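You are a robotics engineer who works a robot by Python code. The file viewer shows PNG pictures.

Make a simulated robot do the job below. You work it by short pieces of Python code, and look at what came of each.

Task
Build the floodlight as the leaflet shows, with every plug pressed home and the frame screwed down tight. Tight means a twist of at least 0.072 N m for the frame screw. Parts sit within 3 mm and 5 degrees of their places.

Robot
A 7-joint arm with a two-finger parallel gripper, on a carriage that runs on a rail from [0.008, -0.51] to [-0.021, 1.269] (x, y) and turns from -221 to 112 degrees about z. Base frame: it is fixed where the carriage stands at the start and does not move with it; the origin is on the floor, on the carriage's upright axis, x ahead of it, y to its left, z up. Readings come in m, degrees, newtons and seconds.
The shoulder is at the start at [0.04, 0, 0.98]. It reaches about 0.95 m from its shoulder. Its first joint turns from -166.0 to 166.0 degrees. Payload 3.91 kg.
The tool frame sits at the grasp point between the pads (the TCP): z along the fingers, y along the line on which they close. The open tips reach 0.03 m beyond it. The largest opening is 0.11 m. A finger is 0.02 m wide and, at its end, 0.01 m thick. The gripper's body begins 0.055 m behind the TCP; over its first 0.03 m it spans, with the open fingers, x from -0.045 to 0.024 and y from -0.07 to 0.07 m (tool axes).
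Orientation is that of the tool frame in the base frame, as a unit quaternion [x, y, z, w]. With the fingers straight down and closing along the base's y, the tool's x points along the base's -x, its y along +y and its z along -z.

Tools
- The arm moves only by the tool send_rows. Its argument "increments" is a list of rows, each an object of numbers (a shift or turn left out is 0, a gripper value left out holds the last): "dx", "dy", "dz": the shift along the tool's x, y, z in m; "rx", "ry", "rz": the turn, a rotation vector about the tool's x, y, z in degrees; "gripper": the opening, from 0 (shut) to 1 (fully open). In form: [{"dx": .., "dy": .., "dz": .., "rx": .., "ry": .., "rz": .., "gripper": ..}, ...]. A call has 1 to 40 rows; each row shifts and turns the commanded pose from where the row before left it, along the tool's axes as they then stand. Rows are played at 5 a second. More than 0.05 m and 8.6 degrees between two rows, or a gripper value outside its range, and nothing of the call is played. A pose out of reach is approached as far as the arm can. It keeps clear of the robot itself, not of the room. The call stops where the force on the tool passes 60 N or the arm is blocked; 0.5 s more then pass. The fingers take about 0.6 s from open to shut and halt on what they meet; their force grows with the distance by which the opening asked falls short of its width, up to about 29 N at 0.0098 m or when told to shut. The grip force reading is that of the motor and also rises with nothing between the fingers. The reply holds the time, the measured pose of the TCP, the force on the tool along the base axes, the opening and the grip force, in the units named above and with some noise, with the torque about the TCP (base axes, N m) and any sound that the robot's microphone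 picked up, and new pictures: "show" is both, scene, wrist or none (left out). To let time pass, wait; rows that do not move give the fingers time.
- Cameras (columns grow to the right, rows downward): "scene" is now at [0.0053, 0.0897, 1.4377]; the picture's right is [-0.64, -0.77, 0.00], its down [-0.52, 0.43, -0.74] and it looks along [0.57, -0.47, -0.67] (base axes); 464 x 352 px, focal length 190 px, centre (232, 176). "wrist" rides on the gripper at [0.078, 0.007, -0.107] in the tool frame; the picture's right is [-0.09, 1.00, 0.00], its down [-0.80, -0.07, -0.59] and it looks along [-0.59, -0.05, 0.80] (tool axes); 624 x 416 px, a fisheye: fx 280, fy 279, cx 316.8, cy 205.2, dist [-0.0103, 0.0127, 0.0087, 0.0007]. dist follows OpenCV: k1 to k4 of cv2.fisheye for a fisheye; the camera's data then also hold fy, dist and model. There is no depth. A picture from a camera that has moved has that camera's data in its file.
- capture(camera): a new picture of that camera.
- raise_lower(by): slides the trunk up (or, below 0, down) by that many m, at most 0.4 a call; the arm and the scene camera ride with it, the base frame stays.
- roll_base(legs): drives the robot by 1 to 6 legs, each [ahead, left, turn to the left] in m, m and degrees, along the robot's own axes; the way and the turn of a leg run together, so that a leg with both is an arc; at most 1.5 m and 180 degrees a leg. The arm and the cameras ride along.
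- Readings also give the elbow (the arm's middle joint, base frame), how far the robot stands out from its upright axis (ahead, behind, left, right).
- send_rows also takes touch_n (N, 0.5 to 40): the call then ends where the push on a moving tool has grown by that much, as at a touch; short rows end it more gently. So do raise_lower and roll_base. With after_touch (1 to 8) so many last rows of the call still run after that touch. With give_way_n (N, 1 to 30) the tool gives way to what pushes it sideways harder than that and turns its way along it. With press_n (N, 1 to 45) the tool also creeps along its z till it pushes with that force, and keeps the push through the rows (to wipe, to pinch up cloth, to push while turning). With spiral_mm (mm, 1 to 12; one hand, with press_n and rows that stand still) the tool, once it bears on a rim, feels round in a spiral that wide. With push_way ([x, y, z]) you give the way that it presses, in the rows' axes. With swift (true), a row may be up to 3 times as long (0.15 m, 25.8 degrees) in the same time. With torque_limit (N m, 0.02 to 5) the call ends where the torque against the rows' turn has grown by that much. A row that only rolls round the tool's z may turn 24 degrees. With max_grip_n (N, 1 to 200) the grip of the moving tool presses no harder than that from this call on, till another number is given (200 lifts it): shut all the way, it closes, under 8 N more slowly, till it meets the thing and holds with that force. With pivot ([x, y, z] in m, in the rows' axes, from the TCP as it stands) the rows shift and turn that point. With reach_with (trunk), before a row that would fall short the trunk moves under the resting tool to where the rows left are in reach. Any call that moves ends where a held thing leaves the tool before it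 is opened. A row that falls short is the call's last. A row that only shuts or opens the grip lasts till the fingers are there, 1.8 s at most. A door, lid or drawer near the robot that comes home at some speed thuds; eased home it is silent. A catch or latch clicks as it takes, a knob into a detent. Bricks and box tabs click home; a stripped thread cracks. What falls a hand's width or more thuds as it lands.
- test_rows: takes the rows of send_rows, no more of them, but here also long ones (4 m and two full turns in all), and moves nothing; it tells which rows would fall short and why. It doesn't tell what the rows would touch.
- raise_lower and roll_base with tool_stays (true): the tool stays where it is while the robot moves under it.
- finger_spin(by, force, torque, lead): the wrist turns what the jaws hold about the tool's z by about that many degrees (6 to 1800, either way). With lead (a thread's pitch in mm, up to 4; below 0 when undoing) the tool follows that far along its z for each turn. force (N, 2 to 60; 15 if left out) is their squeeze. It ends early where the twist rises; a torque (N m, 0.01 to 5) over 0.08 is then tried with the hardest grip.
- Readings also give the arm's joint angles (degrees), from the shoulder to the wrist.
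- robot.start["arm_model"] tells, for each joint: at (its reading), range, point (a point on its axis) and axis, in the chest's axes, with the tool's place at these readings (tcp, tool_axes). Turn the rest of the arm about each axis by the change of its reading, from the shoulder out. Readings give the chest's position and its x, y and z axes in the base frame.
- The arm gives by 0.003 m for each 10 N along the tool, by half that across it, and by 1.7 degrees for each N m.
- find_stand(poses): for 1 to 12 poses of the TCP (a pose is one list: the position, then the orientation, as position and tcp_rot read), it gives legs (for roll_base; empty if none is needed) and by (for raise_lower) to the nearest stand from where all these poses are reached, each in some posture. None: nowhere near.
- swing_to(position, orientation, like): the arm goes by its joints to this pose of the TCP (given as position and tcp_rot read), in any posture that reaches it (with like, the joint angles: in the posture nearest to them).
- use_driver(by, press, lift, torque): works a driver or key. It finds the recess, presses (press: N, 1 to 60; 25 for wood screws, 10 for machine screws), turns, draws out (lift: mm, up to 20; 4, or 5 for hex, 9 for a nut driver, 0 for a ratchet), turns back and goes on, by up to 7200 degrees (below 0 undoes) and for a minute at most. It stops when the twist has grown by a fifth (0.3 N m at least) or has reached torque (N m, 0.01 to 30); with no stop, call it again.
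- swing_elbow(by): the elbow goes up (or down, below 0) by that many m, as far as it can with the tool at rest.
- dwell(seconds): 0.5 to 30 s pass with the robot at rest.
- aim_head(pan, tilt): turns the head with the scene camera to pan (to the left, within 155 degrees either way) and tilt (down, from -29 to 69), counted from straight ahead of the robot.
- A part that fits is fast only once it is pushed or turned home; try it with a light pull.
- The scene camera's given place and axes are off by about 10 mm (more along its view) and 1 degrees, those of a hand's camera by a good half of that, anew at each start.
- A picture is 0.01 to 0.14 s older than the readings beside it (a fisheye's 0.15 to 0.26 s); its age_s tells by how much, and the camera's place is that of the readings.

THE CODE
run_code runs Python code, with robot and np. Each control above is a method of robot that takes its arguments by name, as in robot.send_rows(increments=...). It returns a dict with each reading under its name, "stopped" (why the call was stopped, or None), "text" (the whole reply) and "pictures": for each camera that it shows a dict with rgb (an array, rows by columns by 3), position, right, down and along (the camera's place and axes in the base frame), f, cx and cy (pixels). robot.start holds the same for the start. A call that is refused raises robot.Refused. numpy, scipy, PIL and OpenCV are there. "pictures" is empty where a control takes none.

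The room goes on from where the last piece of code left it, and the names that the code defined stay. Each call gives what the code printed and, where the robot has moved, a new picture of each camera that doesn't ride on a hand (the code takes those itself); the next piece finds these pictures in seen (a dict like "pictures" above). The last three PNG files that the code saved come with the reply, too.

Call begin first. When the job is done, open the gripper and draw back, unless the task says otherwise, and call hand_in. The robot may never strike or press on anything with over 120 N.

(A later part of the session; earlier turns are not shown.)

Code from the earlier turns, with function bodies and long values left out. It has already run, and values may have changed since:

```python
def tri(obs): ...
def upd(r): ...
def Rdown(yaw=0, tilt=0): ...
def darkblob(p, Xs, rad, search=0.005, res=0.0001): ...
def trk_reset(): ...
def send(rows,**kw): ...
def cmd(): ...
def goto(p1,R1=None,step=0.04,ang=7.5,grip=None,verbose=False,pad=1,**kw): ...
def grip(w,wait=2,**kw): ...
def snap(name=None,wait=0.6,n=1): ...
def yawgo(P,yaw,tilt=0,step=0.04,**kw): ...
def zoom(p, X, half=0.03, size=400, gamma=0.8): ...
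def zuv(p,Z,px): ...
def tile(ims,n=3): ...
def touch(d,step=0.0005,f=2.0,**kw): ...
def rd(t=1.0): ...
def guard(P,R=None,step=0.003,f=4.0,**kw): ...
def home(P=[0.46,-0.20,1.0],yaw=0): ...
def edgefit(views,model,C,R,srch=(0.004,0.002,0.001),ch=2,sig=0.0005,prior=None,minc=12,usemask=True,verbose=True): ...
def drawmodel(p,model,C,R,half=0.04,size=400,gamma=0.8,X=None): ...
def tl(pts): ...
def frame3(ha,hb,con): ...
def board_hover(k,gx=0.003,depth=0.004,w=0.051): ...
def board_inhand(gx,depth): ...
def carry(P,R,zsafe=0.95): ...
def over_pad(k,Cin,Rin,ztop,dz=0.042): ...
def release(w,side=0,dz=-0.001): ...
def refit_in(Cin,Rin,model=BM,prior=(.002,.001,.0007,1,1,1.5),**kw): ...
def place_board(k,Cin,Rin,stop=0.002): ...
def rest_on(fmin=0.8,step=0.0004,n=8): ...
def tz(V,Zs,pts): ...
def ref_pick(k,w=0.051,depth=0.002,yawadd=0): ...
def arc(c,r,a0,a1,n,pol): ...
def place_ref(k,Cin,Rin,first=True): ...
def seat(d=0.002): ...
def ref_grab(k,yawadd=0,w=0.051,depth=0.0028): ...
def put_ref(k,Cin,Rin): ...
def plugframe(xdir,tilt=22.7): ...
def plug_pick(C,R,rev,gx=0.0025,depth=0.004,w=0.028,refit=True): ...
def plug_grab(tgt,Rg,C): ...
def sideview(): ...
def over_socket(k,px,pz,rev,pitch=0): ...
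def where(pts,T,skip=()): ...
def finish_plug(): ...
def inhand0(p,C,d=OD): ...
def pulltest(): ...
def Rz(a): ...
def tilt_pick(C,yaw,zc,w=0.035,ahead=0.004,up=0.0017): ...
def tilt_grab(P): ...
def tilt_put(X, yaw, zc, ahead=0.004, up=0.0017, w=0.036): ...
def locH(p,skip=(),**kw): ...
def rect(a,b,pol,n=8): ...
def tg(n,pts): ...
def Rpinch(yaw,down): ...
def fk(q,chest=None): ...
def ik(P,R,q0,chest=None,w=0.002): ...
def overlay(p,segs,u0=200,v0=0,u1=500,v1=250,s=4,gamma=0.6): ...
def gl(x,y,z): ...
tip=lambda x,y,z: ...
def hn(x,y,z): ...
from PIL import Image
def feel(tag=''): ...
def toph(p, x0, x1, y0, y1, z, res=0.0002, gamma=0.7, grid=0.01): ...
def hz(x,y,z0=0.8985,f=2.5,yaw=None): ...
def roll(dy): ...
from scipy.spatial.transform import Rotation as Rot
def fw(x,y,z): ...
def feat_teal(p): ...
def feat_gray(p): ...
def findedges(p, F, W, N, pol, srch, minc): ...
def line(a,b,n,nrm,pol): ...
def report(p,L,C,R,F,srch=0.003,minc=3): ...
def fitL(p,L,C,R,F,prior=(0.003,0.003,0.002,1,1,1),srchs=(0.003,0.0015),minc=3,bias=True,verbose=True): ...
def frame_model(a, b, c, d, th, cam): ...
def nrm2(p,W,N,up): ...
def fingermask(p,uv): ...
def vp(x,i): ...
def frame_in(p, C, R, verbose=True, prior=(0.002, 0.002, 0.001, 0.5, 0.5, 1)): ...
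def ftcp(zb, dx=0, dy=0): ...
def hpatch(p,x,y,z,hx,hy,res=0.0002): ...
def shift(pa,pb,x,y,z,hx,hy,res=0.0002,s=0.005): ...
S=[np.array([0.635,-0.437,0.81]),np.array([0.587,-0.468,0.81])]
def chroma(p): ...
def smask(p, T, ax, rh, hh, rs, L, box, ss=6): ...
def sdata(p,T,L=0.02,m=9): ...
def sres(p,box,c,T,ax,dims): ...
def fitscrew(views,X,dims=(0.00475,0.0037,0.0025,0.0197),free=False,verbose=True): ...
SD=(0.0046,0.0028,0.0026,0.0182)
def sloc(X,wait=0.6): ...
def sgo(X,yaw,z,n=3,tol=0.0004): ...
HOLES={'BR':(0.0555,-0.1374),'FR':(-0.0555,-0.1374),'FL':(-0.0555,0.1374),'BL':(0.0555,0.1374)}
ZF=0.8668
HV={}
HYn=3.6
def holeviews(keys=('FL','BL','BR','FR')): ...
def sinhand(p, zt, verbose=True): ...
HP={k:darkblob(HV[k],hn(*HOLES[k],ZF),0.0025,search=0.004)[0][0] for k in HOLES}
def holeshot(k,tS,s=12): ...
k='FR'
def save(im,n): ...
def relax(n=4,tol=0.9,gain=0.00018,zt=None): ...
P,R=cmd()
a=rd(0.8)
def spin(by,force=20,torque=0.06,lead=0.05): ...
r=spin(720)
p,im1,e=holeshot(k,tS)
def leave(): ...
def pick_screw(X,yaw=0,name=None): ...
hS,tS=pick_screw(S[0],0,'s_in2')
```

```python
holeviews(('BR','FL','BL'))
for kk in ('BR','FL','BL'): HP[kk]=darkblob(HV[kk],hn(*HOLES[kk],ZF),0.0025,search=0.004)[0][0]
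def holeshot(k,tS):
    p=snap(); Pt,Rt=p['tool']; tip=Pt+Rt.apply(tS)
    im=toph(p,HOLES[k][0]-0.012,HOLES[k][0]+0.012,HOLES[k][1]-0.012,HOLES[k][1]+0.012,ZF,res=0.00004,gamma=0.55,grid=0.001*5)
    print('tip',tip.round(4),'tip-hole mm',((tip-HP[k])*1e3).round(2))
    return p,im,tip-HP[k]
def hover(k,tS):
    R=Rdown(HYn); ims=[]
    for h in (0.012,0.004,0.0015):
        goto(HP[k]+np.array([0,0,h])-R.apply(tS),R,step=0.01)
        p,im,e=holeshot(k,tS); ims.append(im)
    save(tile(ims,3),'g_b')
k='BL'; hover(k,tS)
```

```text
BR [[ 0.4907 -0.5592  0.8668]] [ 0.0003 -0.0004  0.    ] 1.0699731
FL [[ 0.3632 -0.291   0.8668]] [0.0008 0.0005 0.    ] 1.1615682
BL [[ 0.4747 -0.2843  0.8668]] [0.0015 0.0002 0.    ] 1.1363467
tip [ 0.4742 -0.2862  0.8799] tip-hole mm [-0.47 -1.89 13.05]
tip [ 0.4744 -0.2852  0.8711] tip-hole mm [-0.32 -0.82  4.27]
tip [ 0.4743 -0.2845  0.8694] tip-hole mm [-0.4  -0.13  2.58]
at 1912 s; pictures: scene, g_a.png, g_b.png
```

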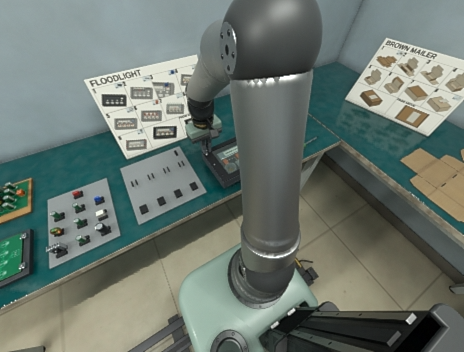

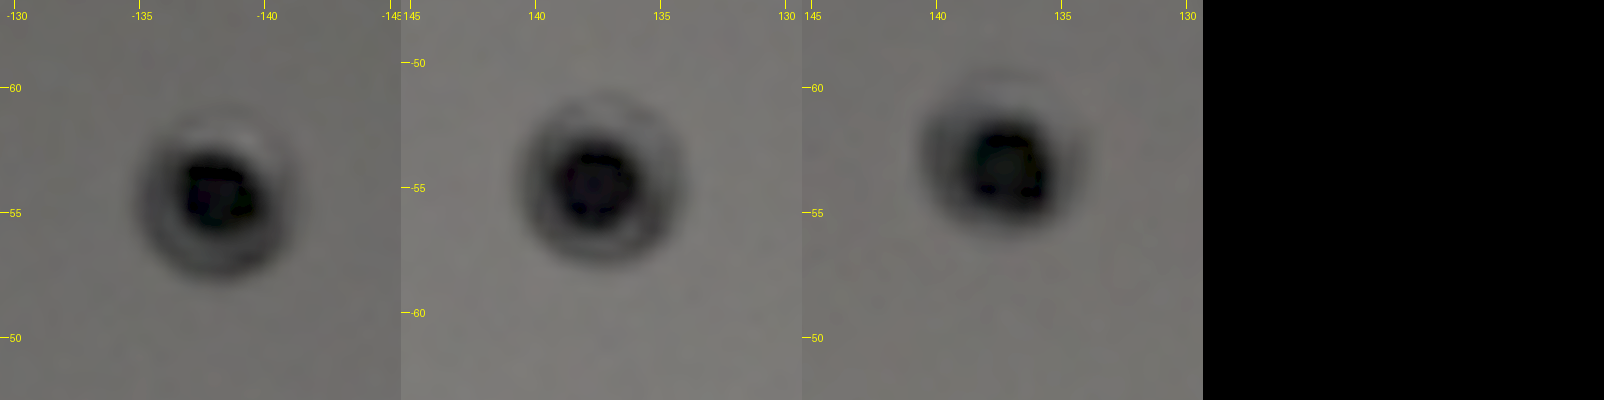

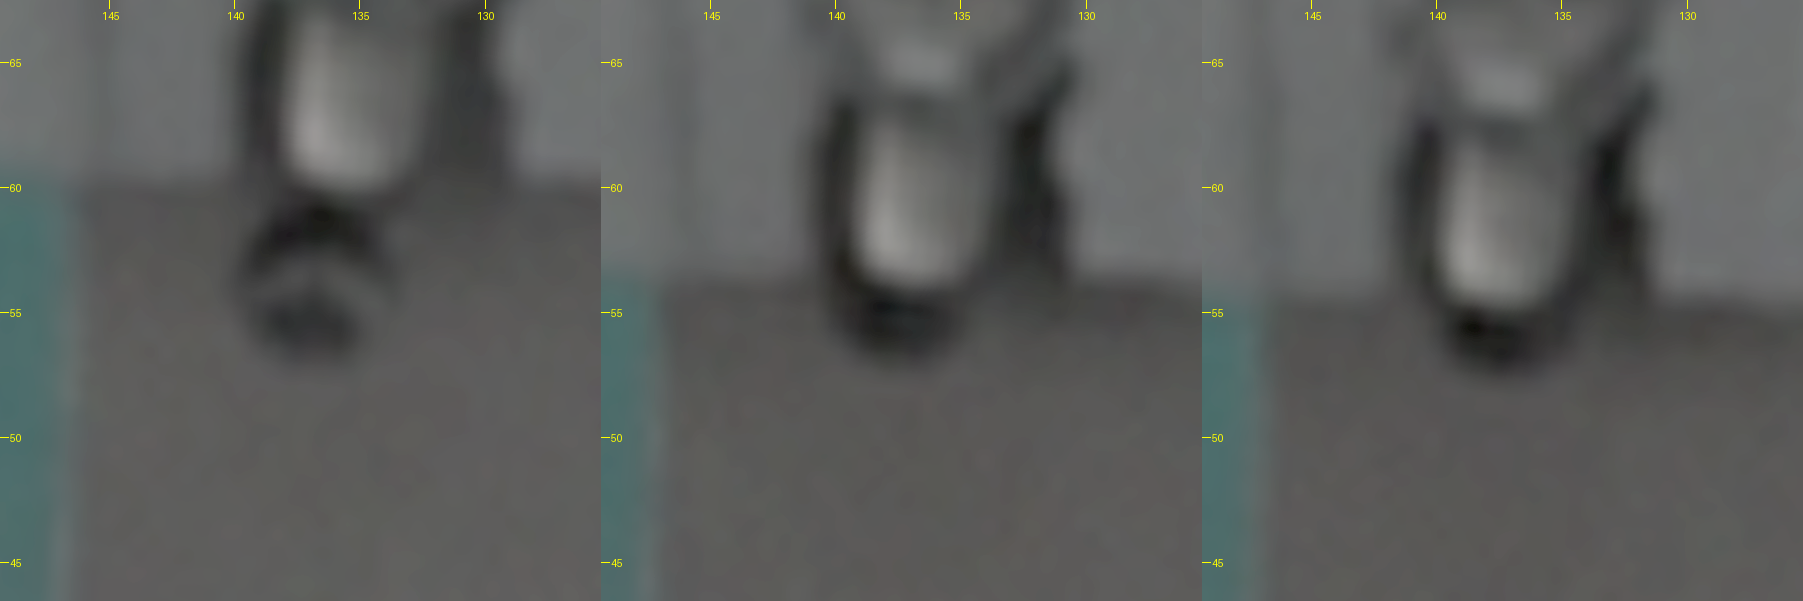

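```python
def insert(k,tS,d=(0,0)):
    P,R=cmd()
    if np.any(d): goto(P+np.array([d[0],d[1],0]),R,step=0.002)
    P,R=cmd()
    r=touch([0,0,0.8985-P[2]],step=0.0005,f=2.5); print(r['stopped'],r['ft_force'])
    a=rd(0.8); print(a,'tip z %.4f'%(a[0][2]-tS[2]))
    p,im,e=holeshot(k,tS); save(im,'g_a'); return a
a=insert(k,tS,(-0.0003,0))
```

```text
stopped in row 15: the force on the tool changed by as much as was asked; the commanded pose now lies on the row's line, as far along as the tool got [-0.2, -0.3, 0.1]
(array([ 0.4751, -0.2846,  0.9075]), array([ 0.03, -0.05, -0.06]), array([-0.03, -0.02, -0.02])) tip z 0.8618
tip [ 0.4745 -0.2848  0.862 ] tip-hole mm [-0.17 -0.49 -4.83]
at 1918 s; pictures: scene, g_a.png
```

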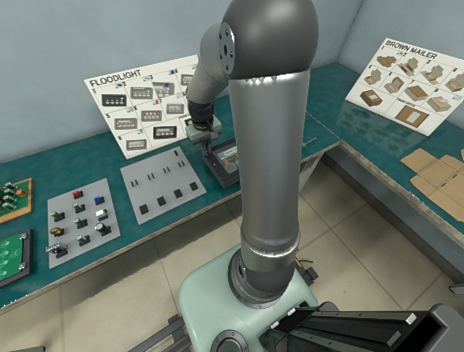

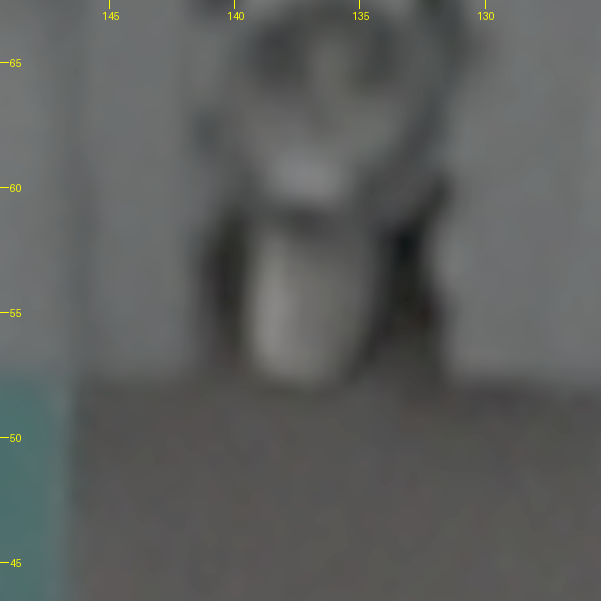

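```python
def search(tS,offs,zblock):
    P0,R=cmd()
    for d in offs:
        goto(np.array([P0[0]+d[0]*1e-3,P0[1]+d[1]*1e-3,P0[2]+0.0008]),R,step=0.002)
        P,_=cmd()
        r=touch([0,0,0.8985-P[2]],step=0.0004,f=2.5)
        a=rd(0.6); print(d,'stop' if r['stopped'] else 'free',a,'tip z %.4f'%(a[0][2]-tS[2]))
        if a[0][2]-tS[2]<zblock-0.002: return a
    return None
a=search(tS,[(-0.6,0.5),(0,0.9),(-0.9,0)],0.862)
p,im,e=holeshot(k,tS); save(im,'g_a')
```

```text
(-0.6, 0.5) stop (array([ 0.4741, -0.2836,  0.8984]), array([-0.15, -0.31, -0.09]), array([-0.02, -0.01,  0.  ])) tip z 0.8527
tip [ 0.4728 -0.2838  0.8532] tip-hole mm [ -1.89   0.5  -13.61]
at 1924 s; pictures: scene, g_a.png
```

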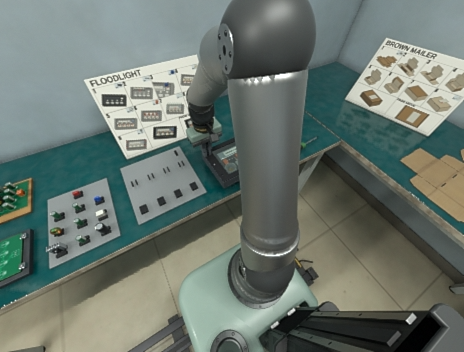

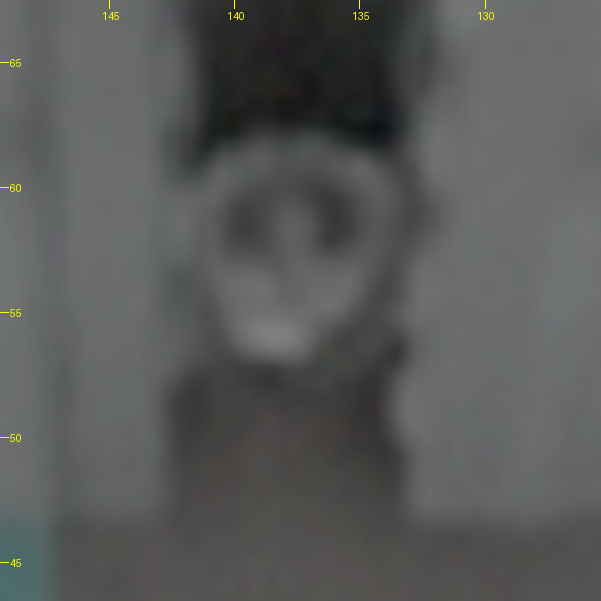

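```python
def seat_push():
    for i in range(5):
        a=rd(0.8); print(' ',a,cmd()[0])
        if a[1][2]>1.5: break
        P,R=cmd(); goto(P+np.array([0,0,-0.0005])+np.clip(np.r_[a[1][:2]*0.00015,0],-0.0005,0.0005)*(np.hypot(*a[1][:2])>1),R,step=0.002)
    return a
def levelRnow():
    P,R=cmd(); v=R.apply([0,1,0]); yaw=np.degrees(np.arctan2(-v[0],v[1])); return Rdown(yaw),yaw
def frame_level(XY,dz=0.0010):
    P,R=cmd(); Rl,yaw=levelRnow()
    goto(np.array([XY[0],XY[1],P[2]+0.0015]),Rl,step=0.002)
    r=touch([0,0,-0.006],step=0.0004,f=2.5); a=rd(0.6); zc=a[0][2]
    goto(np.array([XY[0],XY[1],zc+dz]),Rl,step=0.002); a=rd(0.6); print('frame contact at TCP z %.4f'%zc,'now',a[0],a[1],'yaw %.0f'%yaw)
    return zc
a=seat_push()
AX={'FR':np.array([0.3793,-0.5669])}; AX[k]=a[0][:2].copy()
r=spin(360,20,0.06,0.8)
p,im,e=holeshot(k,tS); save(im,'g_a')
```

```text
(array([ 0.4741, -0.2836,  0.8984]), array([ 0.15,  0.26, -0.29]), array([0.01, 0.03, 0.01])) [ 0.4735 -0.2842  0.8988]
  (array([ 0.4741, -0.2836,  0.8984]), array([0.32, 0.15, 0.07]), array([-0.01,  0.  ,  0.  ])) [ 0.4737 -0.284   0.8984]
  (array([ 0.4741, -0.2836,  0.8984]), array([ 0.35, -0.07,  0.17]), array([ 0.02, -0.04,  0.  ])) [ 0.4738 -0.2839  0.898 ]
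  (array([ 0.4742, -0.2836,  0.8984]), array([-1.63, -1.95,  2.87]), array([-0.06,  0.04,  0.  ])) [ 0.4738 -0.2839  0.8975]
time: 1946.4 | position: [0.4734, -0.2846, 0.8985] | mean force: [-0.03, 0.16, -0.16] | moment: [0.03, 0.01, -0.01] | grip_width: 0.0149 | joint angles: [-37.0, 26.4, -53.9, 117.2, 27.8, 50.1, 144.6] | fingers rolled: 360.0 | strokes: 3 | stopped: None | dt 17
tip [ 0.4743 -0.2853  0.853 ] tip-hole mm [ -0.37  -0.99 -13.83]
at 1948 s; pictures: scene, g_a.png
```

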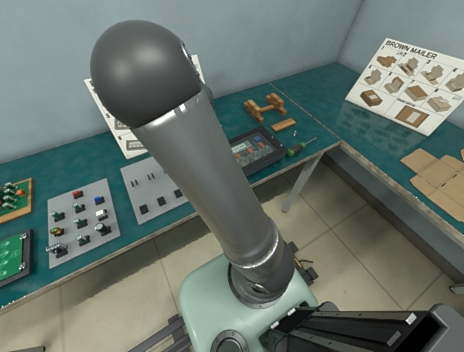

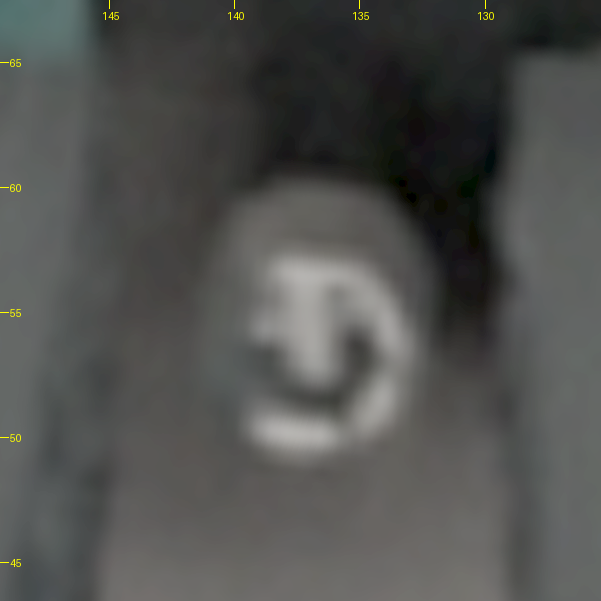

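```python
ZC={'FR':0.8975}
ZC[k]=frame_level(AX[k]+np.array([-0.0002,-0.0004]))
r=spin(1440,20,0.06,0.05)
p,im,e=holeshot(k,tS); save(im,'g_a')
```

```text
frame contact at TCP z 0.8968 now [ 0.4742 -0.2835  0.8974] [0.29 0.02 0.36] yaw -176
time: 2010.8 | position: [0.4731, -0.284, 0.8984] | mean force: [0.16, 0.05, -0.06] | moment: [-0.01, -0.01, -0.01] | grip_width: 0.0148 | joint angles: [-24.7, 21.5, -37.9, 117.4, 18.0, 46.8, 78.7] | fingers rolled: 882.0 | strokes: 7 | stopped: the twist at the wrist rose to the torque asked for | stopped: the twist at the wrist rose to the torque asked for | dt 58
tip [ 0.4738 -0.284   0.8518] tip-hole mm [ -0.96   0.31 -15.03]
at 2012 s; pictures: scene, g_a.png
```

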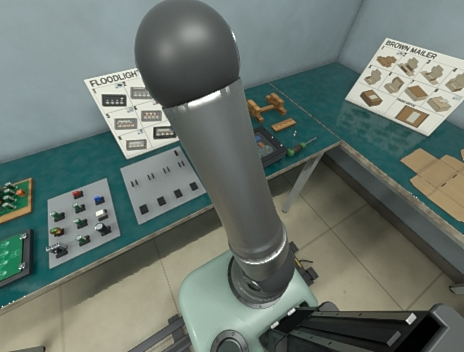

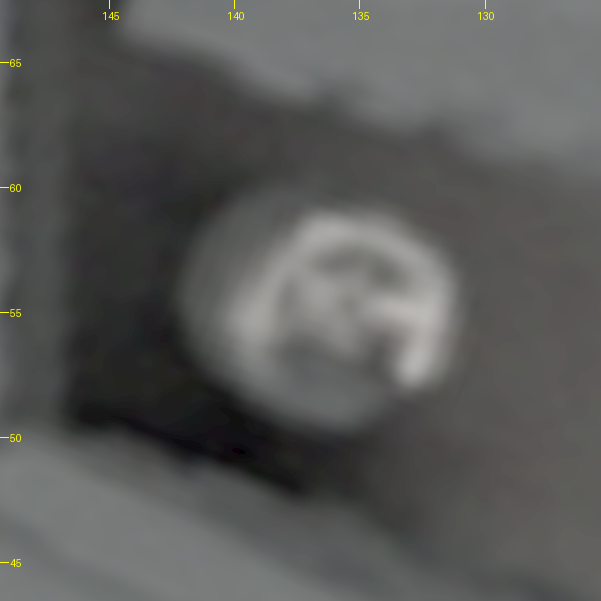

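```python
leave()
home([0.46,-0.55,1.0],0)
SV=[]
for P,yaw in (([0.46,-0.66,0.92],0),([0.43,-0.68,0.915],50),([0.44,-0.66,0.915],-70)):
    yawgo(P,yaw,grip=0.06/0.11); SV.append(snap())
S3=[np.array([0.44,-0.607,0.818]),np.array([0.455,-0.728,0.818])]
ims=[];ZZ=[]
for X in S3:
    for p in SV:
        im,Z=zoom(p,X,0.02,420); ims.append(im); ZZ.append(Z)
save(tile(ims,3),'g_a')
im=np.vstack([np.hstack([SV[0]['rgb'][:270],SV[1]['rgb'][:270]]),np.hstack([SV[2]['rgb'][:270],SV[2]['rgb'][:270]*0])]); Image.fromarray((255*(im/255.)**0.7).astype(np.uint8)).resize((1872,810),Image.LANCZOS).save('g_b.png')
```

```text
[37.5, 22.0, -0.7, 92.1, 0.1, 65.7, -37.2] [0.4596, -0.5489, 1.0007] None
at 2026 s; pictures: scene, g_a.png, g_b.png
```

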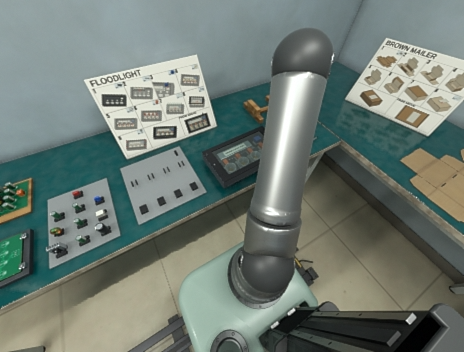

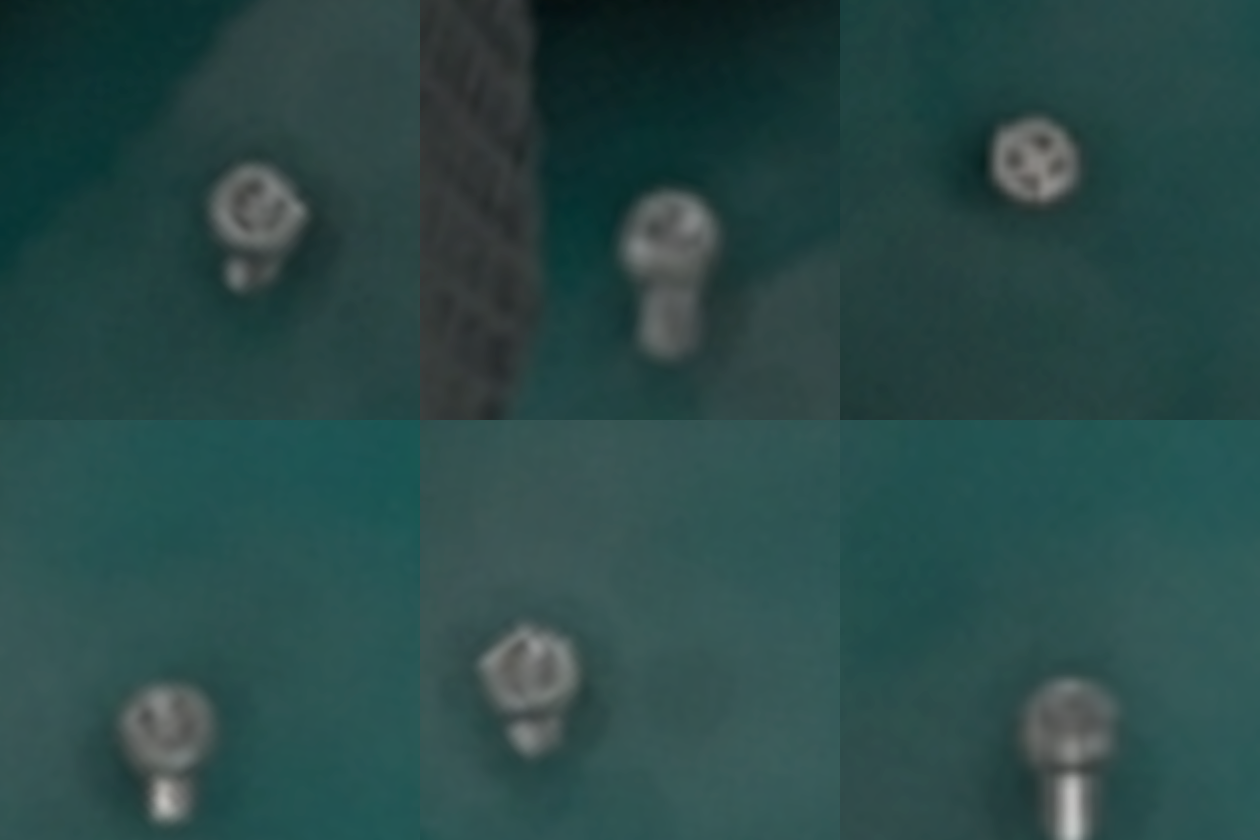

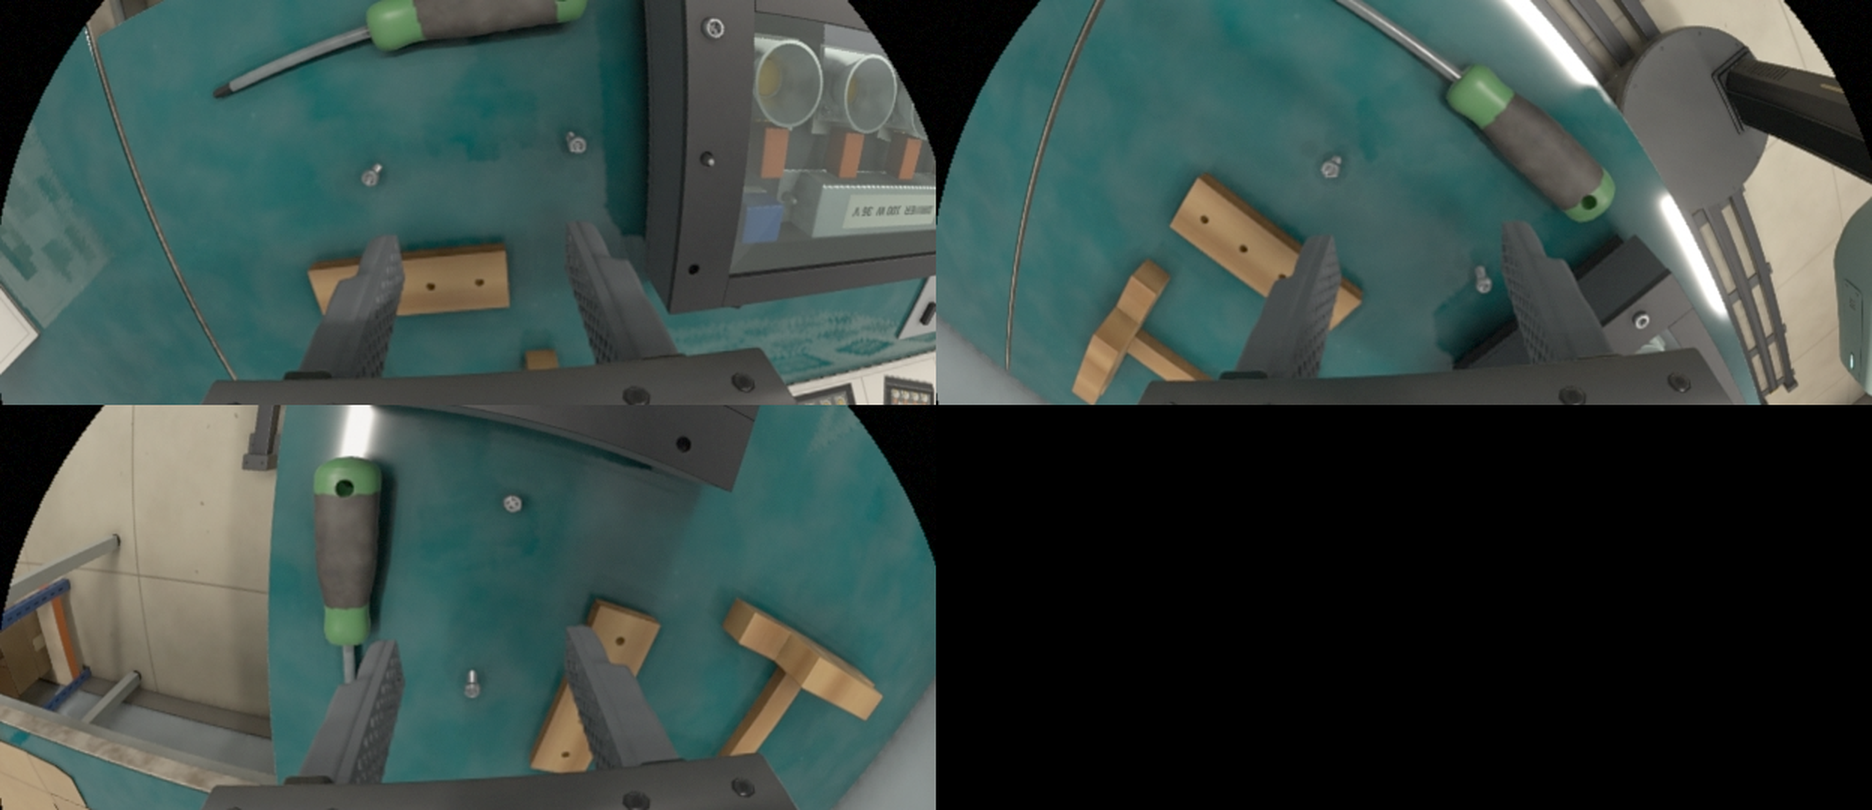

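```python
picks=[[(255,205),(250,222),(195,160)],[(167,300),(108,247),(230,296)]]
for j in range(2):
    t=tri([(SV[i],zuv(SV[i],ZZ[3*j+i],picks[j][i])) for i in range(3)]); print(t)
    S3[j],d=fitscrew(SV,t[0],SD)
    print('housing coords',Rot.from_euler('z',-HYn,degrees=True).apply(S3[j]-hn(0,0,0)).round(4))
```

```text
(array([ 0.4426, -0.6107,  0.8197]), [array([-0.7, -0.4]), array([-0.1,  0.5]), array([ 0.1, -0.4])])
screw [ 0.4426 -0.611   0.8182] dims [ 4.6  2.8  2.6 18.2] rms 0.71 [[0.1, 0.3, 0.0], [-0.1, -0.7, -0.3], [-0.1, 0.4, -0.1]]
housing coords [ 0.0045 -0.1864  0.8182]
(array([ 0.4509, -0.7185,  0.8186]), [array([-0.4, -0.7]), array([-0.2,  0.5]), array([ 0.3, -0.1])])
screw [ 0.4504 -0.7185  0.8182] dims [ 4.6  2.8  2.6 18.2] rms 0.59 [[0.2, 0.4, -0.0], [-0.1, -0.8, -0.1], [-0.1, 0.4, -0.3]]
housing coords [ 0.0056 -0.2942  0.8182]
at 2026 s; pictures: none, as the robot has not moved
```

```python
yawgo([0.4426,-0.611,0.93],HYn,grip=0.022/0.11)
hS,tS=pick_screw(S3[0],HYn,'s_in3')
k='BR'
R=Rdown(HYn); X=hn(*HOLES[k],ZF); goto(X-R.apply([0.076,0.007,0])+np.array([0,0,0.060]),R,step=0.03); p=snap()
print(HP[k]); HP[k]=darkblob(p,X,0.0025,search=0.004)[0][0]; print(HP[k])
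hover(k,tS)
```

```text
z 0.8592 screw [ 0.4423 -0.6107  0.8182] err mm [-1.27  0.86]
  z 0.8583 screw [ 0.4417 -0.6107  0.8182] err mm [ 0.29 -0.13]
[ 0.4412 -0.6105  0.8461] [ 0.442  -0.6102  0.8182] [ 0.87 -0.22 -0.85]
[ 0.4418 -0.6115  0.8447] [ 0.4422 -0.6107  0.8182] [0.37 0.32 0.53]
0.0086 6.8 [-0.7, 1.5, -0.3]
0.0078 22.9 [-0.3, 0.2, -0.1]
0.0078 23.4 zt 0.0447
head [-0.02 -0.18 26.47] tip [ 0.09  0.92 44.67] rms 0.69
[ 0.4907 -0.5592  0.8668]
[ 0.4915 -0.5597  0.8668]
tip [ 0.4912 -0.5594  0.8785] tip-hole mm [-0.26  0.28 11.67]
tip [ 0.4911 -0.5596  0.8714] tip-hole mm [-0.38  0.11  4.61]
tip [ 0.4914 -0.5599  0.8682] tip-hole mm [-0.05 -0.2   1.37]
at 2051 s; pictures: scene, g_a.png, g_b.png
```

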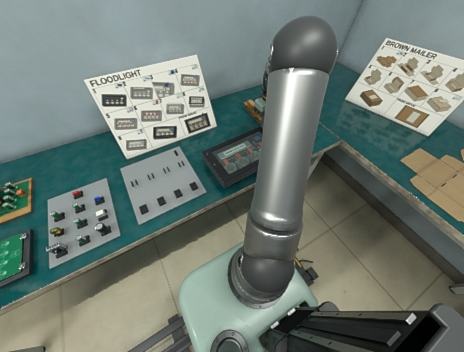

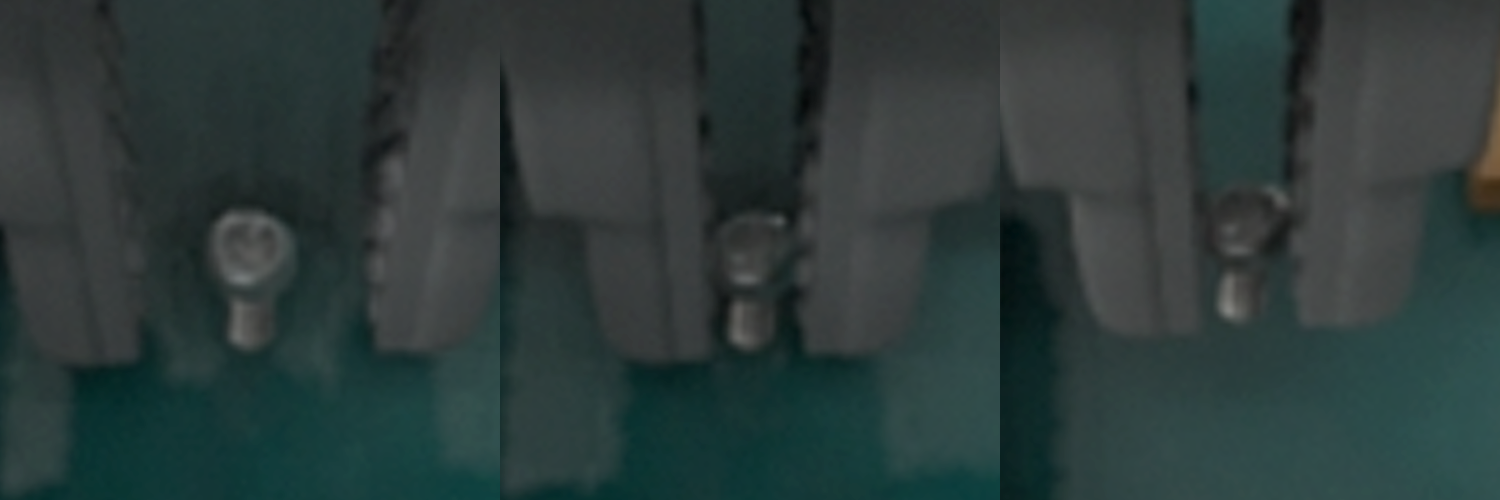

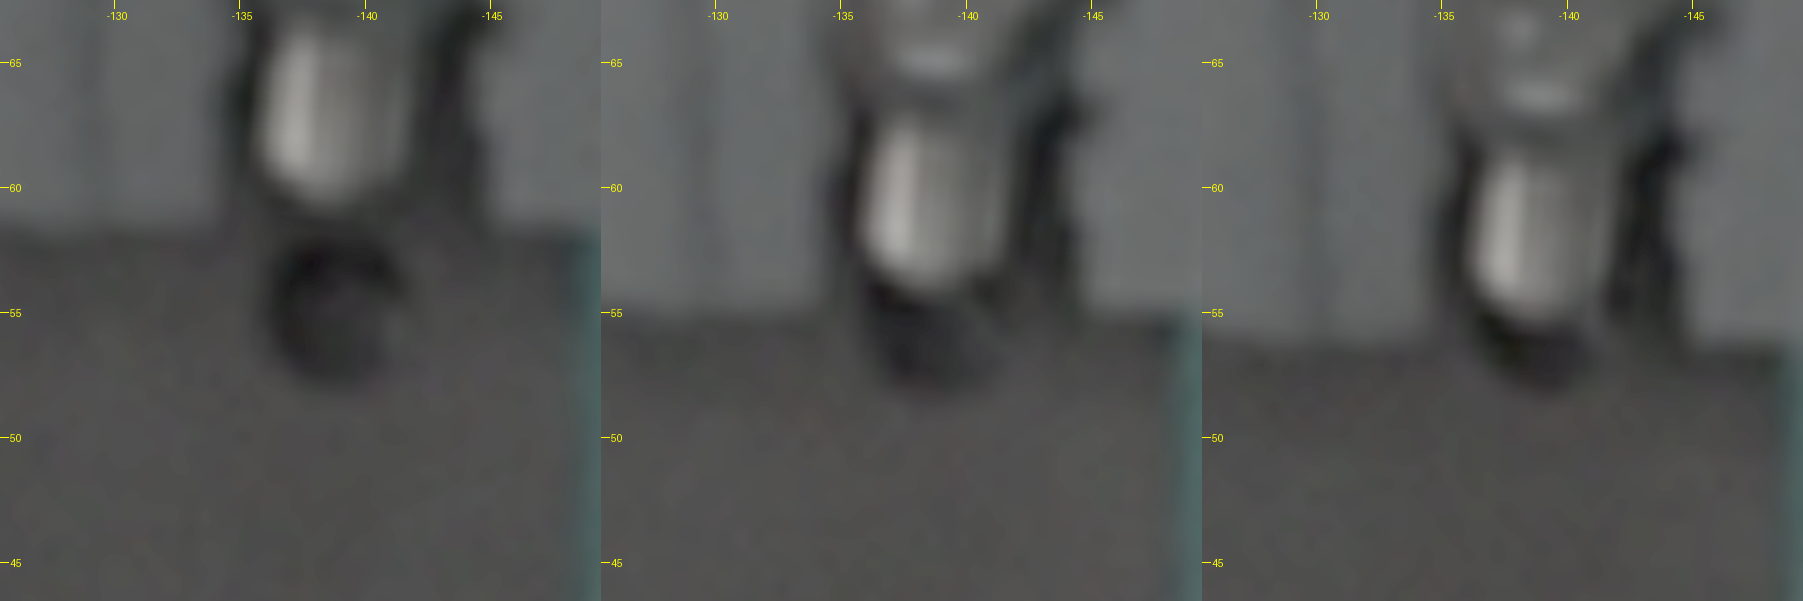

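```python
a=insert(k,tS,(-0.0011,-0.0002))
```

```text
stopped in row 14: the force on the tool changed by as much as was asked; the commanded pose now lies on the row's line, as far along as the tool got [0.2, -0.1, 0.7]
(array([ 0.4909, -0.5622,  0.9057]), array([-0.31,  0.18,  0.36]), array([-0.01,  0.  ,  0.05])) tip z 0.8610
tip [ 0.4907 -0.5613  0.8615] tip-hole mm [-0.72 -1.58 -5.26]
at 2056 s; pictures: scene, g_a.png
```

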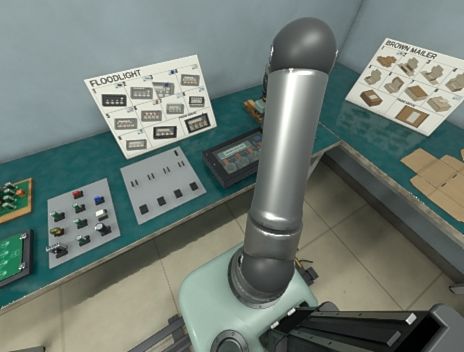

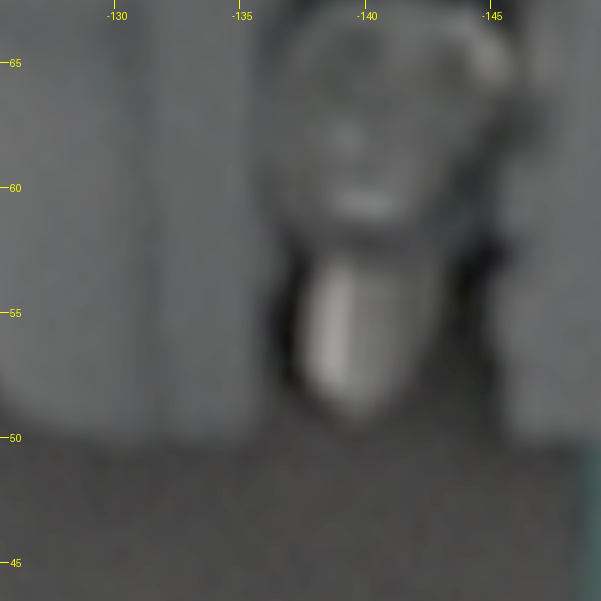

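```python
print(cmd()[0])
a=search(tS,[(0,0.8),(-0.6,0.8),(0.6,0.8),(0,1.4)],0.862)
p,im,e=holeshot(k,tS); save(im,'g_a')
```

```text
[ 0.4909 -0.5623  0.9062]
(0, 0.8) stop (array([ 0.4898, -0.5593,  0.8982]), array([ 0.17, -0.18, -0.2 ]), array([-0.02, -0.05,  0.  ])) tip z 0.8535
tip [ 0.4896 -0.5593  0.8533] tip-hole mm [ -1.82   0.35 -13.46]
at 2063 s; pictures: scene, g_a.png
```

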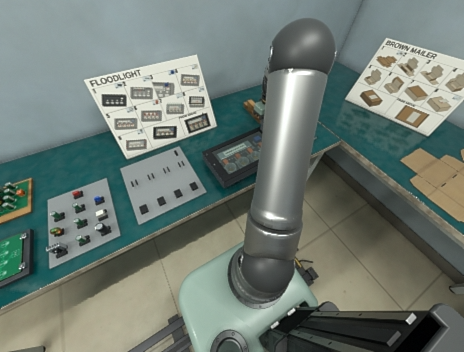

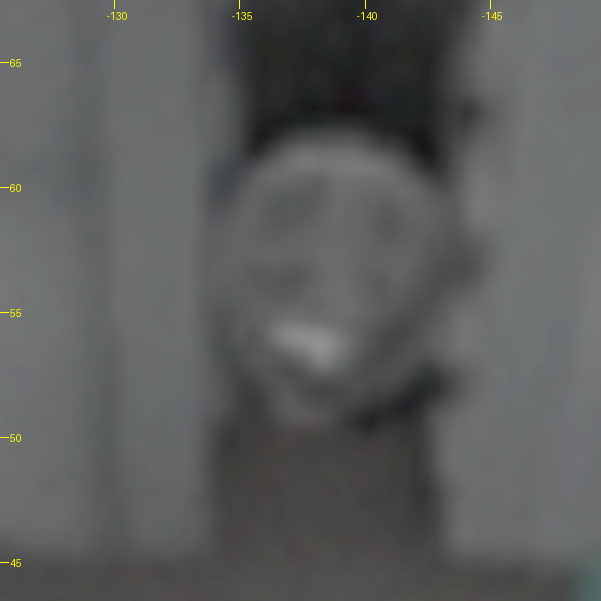

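```python
a=seat_push(); AX[k]=a[0][:2].copy()
r=spin(360,20,0.06,0.05)
p,im0,e=holeshot(k,tS)
ZC[k]=frame_level(AX[k])
r=spin(1440,20,0.06,0.05)
p,im,e=holeshot(k,tS); save(tile([im0,im],2),'g_a')
```

```text
(array([ 0.4898, -0.5593,  0.8982]), array([ 0.16, -0.19,  0.05]), array([ 0.01,  0.03, -0.04])) [ 0.4897 -0.5603  0.898 ]
  (array([ 0.4897, -0.5593,  0.8982]), array([ 2.28, -1.38, -0.49]), array([-0.03, -0.05,  0.  ])) [ 0.4898 -0.56    0.8977]
  (array([ 0.4898, -0.5593,  0.8982]), array([0.19, 0.12, 0.04]), array([-0.02, -0.06,  0.03])) [ 0.49   -0.56    0.8975]
  (array([ 0.4898, -0.5592,  0.8982]), array([-1.43, -1.75,  4.64]), array([-0.05,  0.02, -0.01])) [ 0.49  -0.56   0.897]
time: 2084.1 | position: [0.491, -0.5594, 0.8992] | mean force: [-0.25, -0.07, -0.53] | moment: [0.02, -0.01, 0.01] | grip_width: 0.0152 | joint angles: [8.1, 39.1, -42.0, 92.5, 29.3, 59.9, 118.6] | fingers rolled: 360.0 | strokes: 3 | stopped: None | dt 16
tip [ 0.4909 -0.5606  0.8546] tip-hole mm [ -0.57  -0.91 -12.19]
frame contact at TCP z 0.8968 now [ 0.4888 -0.5606  0.8976] [ 0.2  -0.23 -0.04] yaw -176
time: 2148.9 | position: [0.4897, -0.5594, 0.8968] | mean force: [-0.09, 0.2, 0.1] | moment: [0.0, 0.0, 0.04] | grip_width: 0.0148 | joint angles: [11.6, 38.0, -36.9, 92.1, 26.0, 59.5, 101.8] | fingers rolled: 817.0 | strokes: 8 | stopped: None | dt 58
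tip [ 0.4907 -0.5604  0.8525] tip-hole mm [ -0.8   -0.72 -14.26]
at 2150 s; pictures: scene, g_a.png
```

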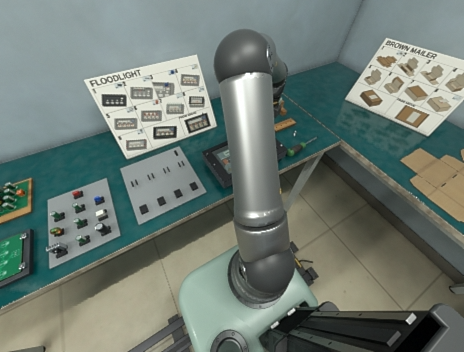

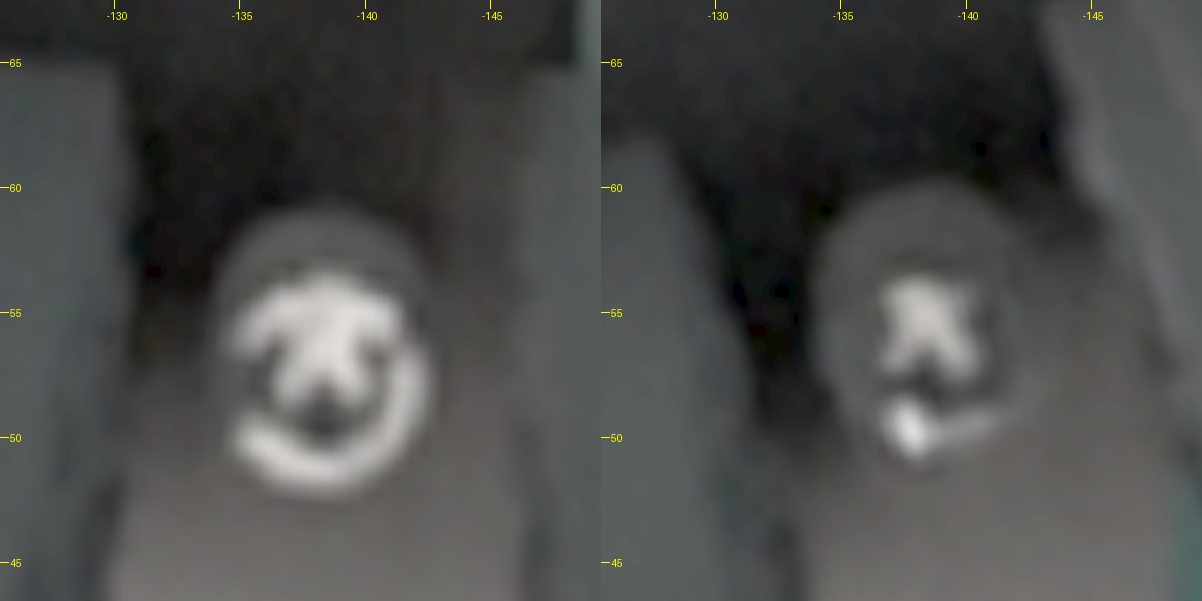

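```python
Rl,yaw=levelRnow(); goto(np.array([AX[k][0]+0.0002,AX[k][1]-0.0004,0.8982]),Rl,step=0.002); print(rd(0.6))
r=spin(720,20,0.06,0.05)
p,im,e=holeshot(k,tS); save(im,'g_a')
```

```text
(array([ 0.4906, -0.5602,  0.8988]), array([ 0.05, -0.2 ,  0.26]), array([-0.03,  0.  , -0.02]))
time: 2181.5 | position: [0.4915, -0.5597, 0.8981] | mean force: [-0.09, 0.17, 0.06] | moment: [-0.02, -0.02, 0.0] | grip_width: 0.0145 | joint angles: [30.2, 33.0, -9.3, 92.3, 6.0, 55.5, -6.4] | fingers rolled: 297.0 | strokes: 4 | stopped: the twist at the wrist rose to the torque asked for | stopped: the twist at the wrist rose to the torque asked for | dt 30
tip [ 0.4914 -0.5594  0.8535] tip-hole mm [ -0.05   0.3  -13.29]
at 2183 s; pictures: scene, g_a.png
```

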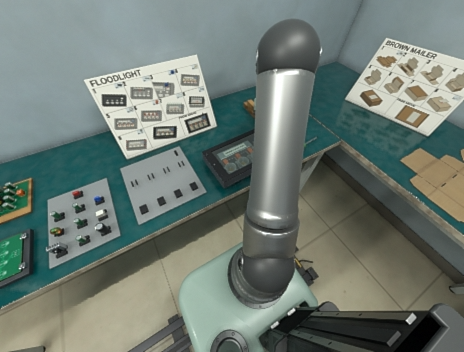

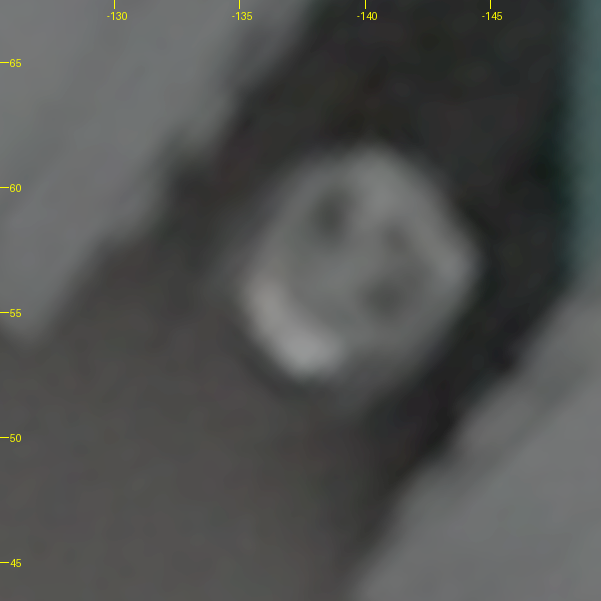

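```python
leave()
home([0.45,-0.66,1.0],0)
hS,tS=pick_screw(S3[1],0,'s_in4')
k='FL'
R=Rdown(HYn); X=hn(*HOLES[k],ZF); goto(X-R.apply([0.076,0.007,0])+np.array([0,0,0.066]),R,step=0.03); p=snap()
print(HP[k]); HP[k]=darkblob(p,X,0.0025,search=0.004)[0][0]; print(HP[k])
hover(k,tS)
```

```text
[45.5, 32.2, -2.9, 75.9, 1.7, 72.2, -47.2] [0.4493, -0.6605, 0.9987] None
  z 0.8592 screw [ 0.4511 -0.7185  0.8182] err mm [ 0.7 -0.9]
  z 0.8591 screw [ 0.4503 -0.7189  0.8182] err mm [0.02 0.5 ]
[ 0.451  -0.7198  0.8432] [ 0.4504 -0.7185  0.8182] [-0.62  0.92  2.02]
[ 0.4498 -0.7187  0.8455] [ 0.4507 -0.7187  0.8182] [ 0.91 -0.55 -0.29]
[ 0.4499 -0.7188  0.8454] [ 0.4508 -0.7188  0.8182] [ 0.89 -0.56 -0.22]
[ 0.4518 -0.7196  0.8453] [ 0.4517 -0.7191  0.8182] [-0.01 -0.08 -0.08]
0.0085 9.1 [-1.1, -0.2, -0.4]
0.008 23.3 [-0.3, 0.2, 0.0]
0.008 22.9 zt 0.0453
head [ 0.75 -0.01 27.05] tip [-0.78  0.76 45.25] rms 1.51
[ 0.3632 -0.291   0.8668]
[ 0.3627 -0.2914  0.8668]
tip [ 0.3616 -0.2906  0.879 ] tip-hole mm [-1.1   0.81 12.19]
tip [ 0.3624 -0.29    0.8707] tip-hole mm [-0.32  1.38  3.9 ]
tip [ 0.363  -0.2913  0.8686] tip-hole mm [0.28 0.07 1.78]
at 2216 s; pictures: scene, g_a.png, g_b.png
```

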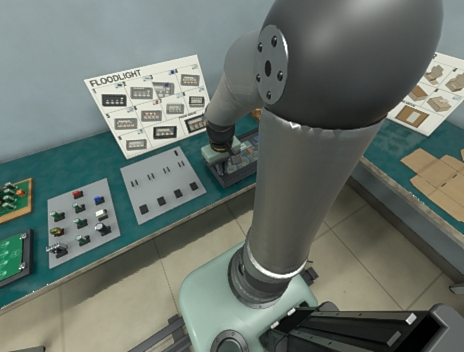

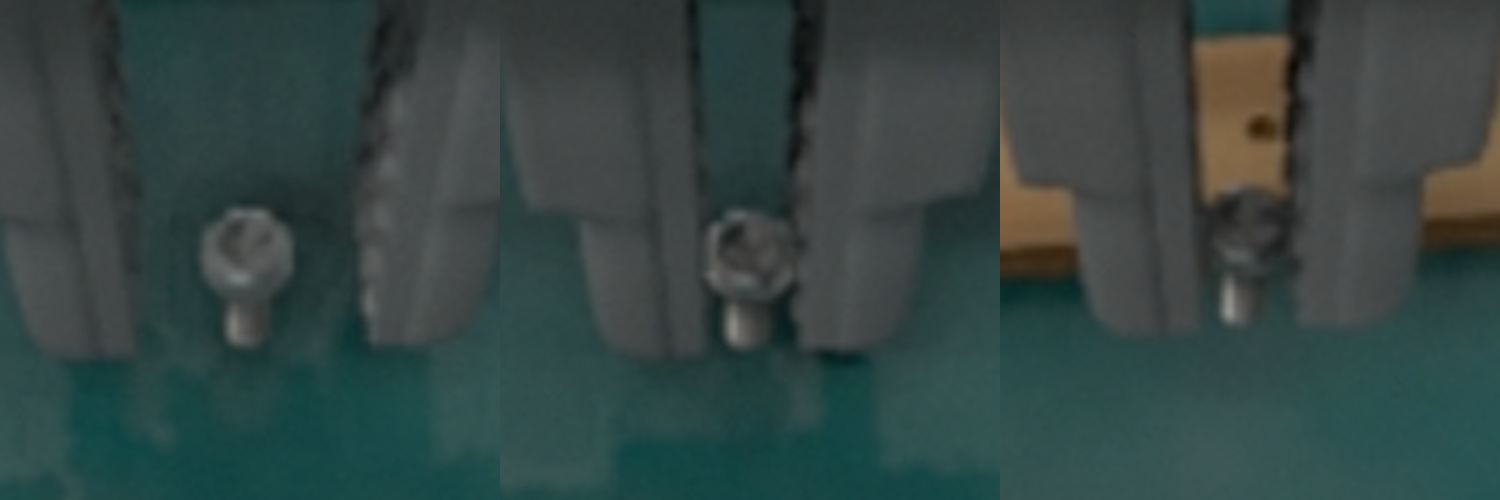

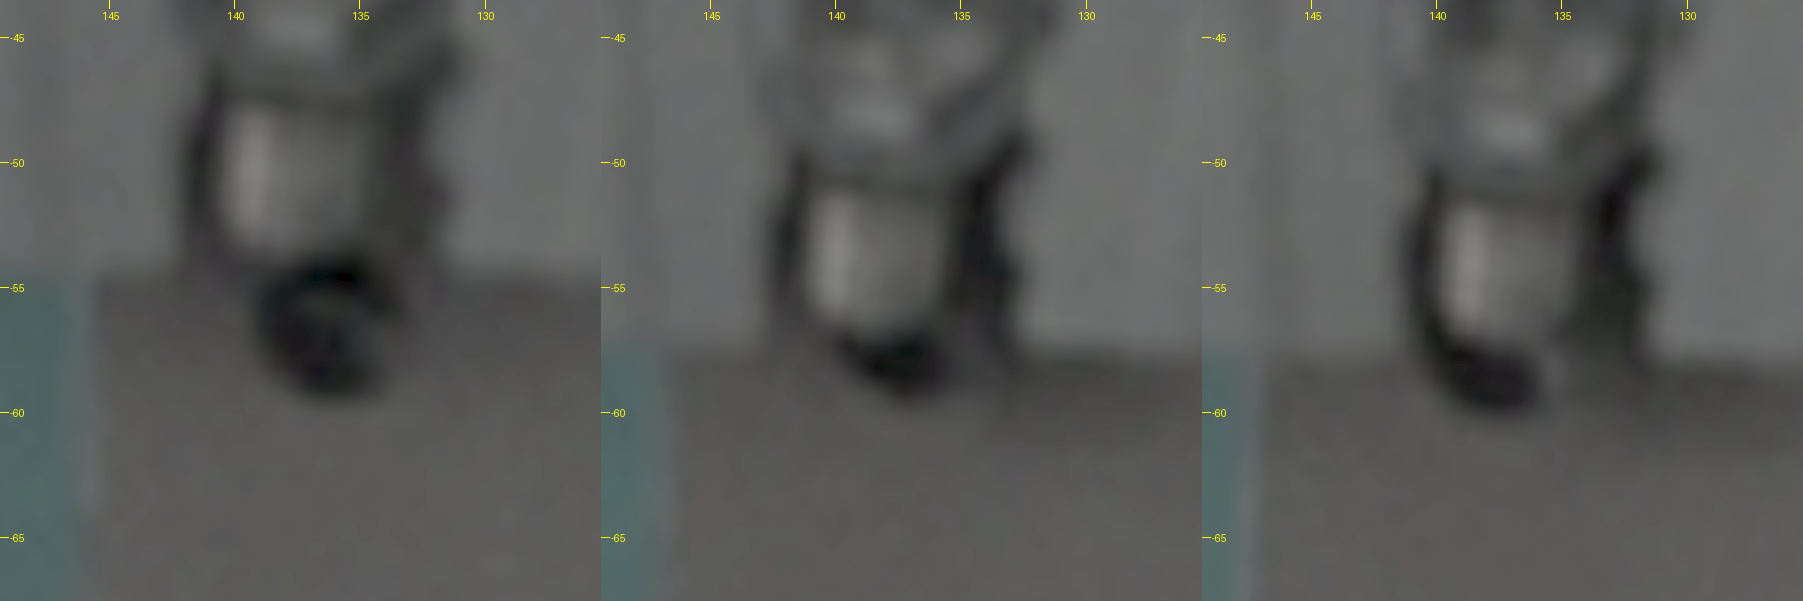

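```python
a=insert(k,tS,(-0.0010,0.0001))
```

```text
stopped in row 28: the force on the tool changed by as much as was asked; the commanded pose now lies on the row's line, as far along as the tool got [-1.4, 1.6, -0.6]
(array([ 0.3606, -0.2919,  0.9006]), array([-2.18,  2.04, -0.72]), array([0.04, 0.06, 0.01])) tip z 0.8553
tip [ 0.3615 -0.2908  0.8549] tip-hole mm [ -1.16   0.56 -11.88]
at 2224 s; pictures: scene, g_a.png
```

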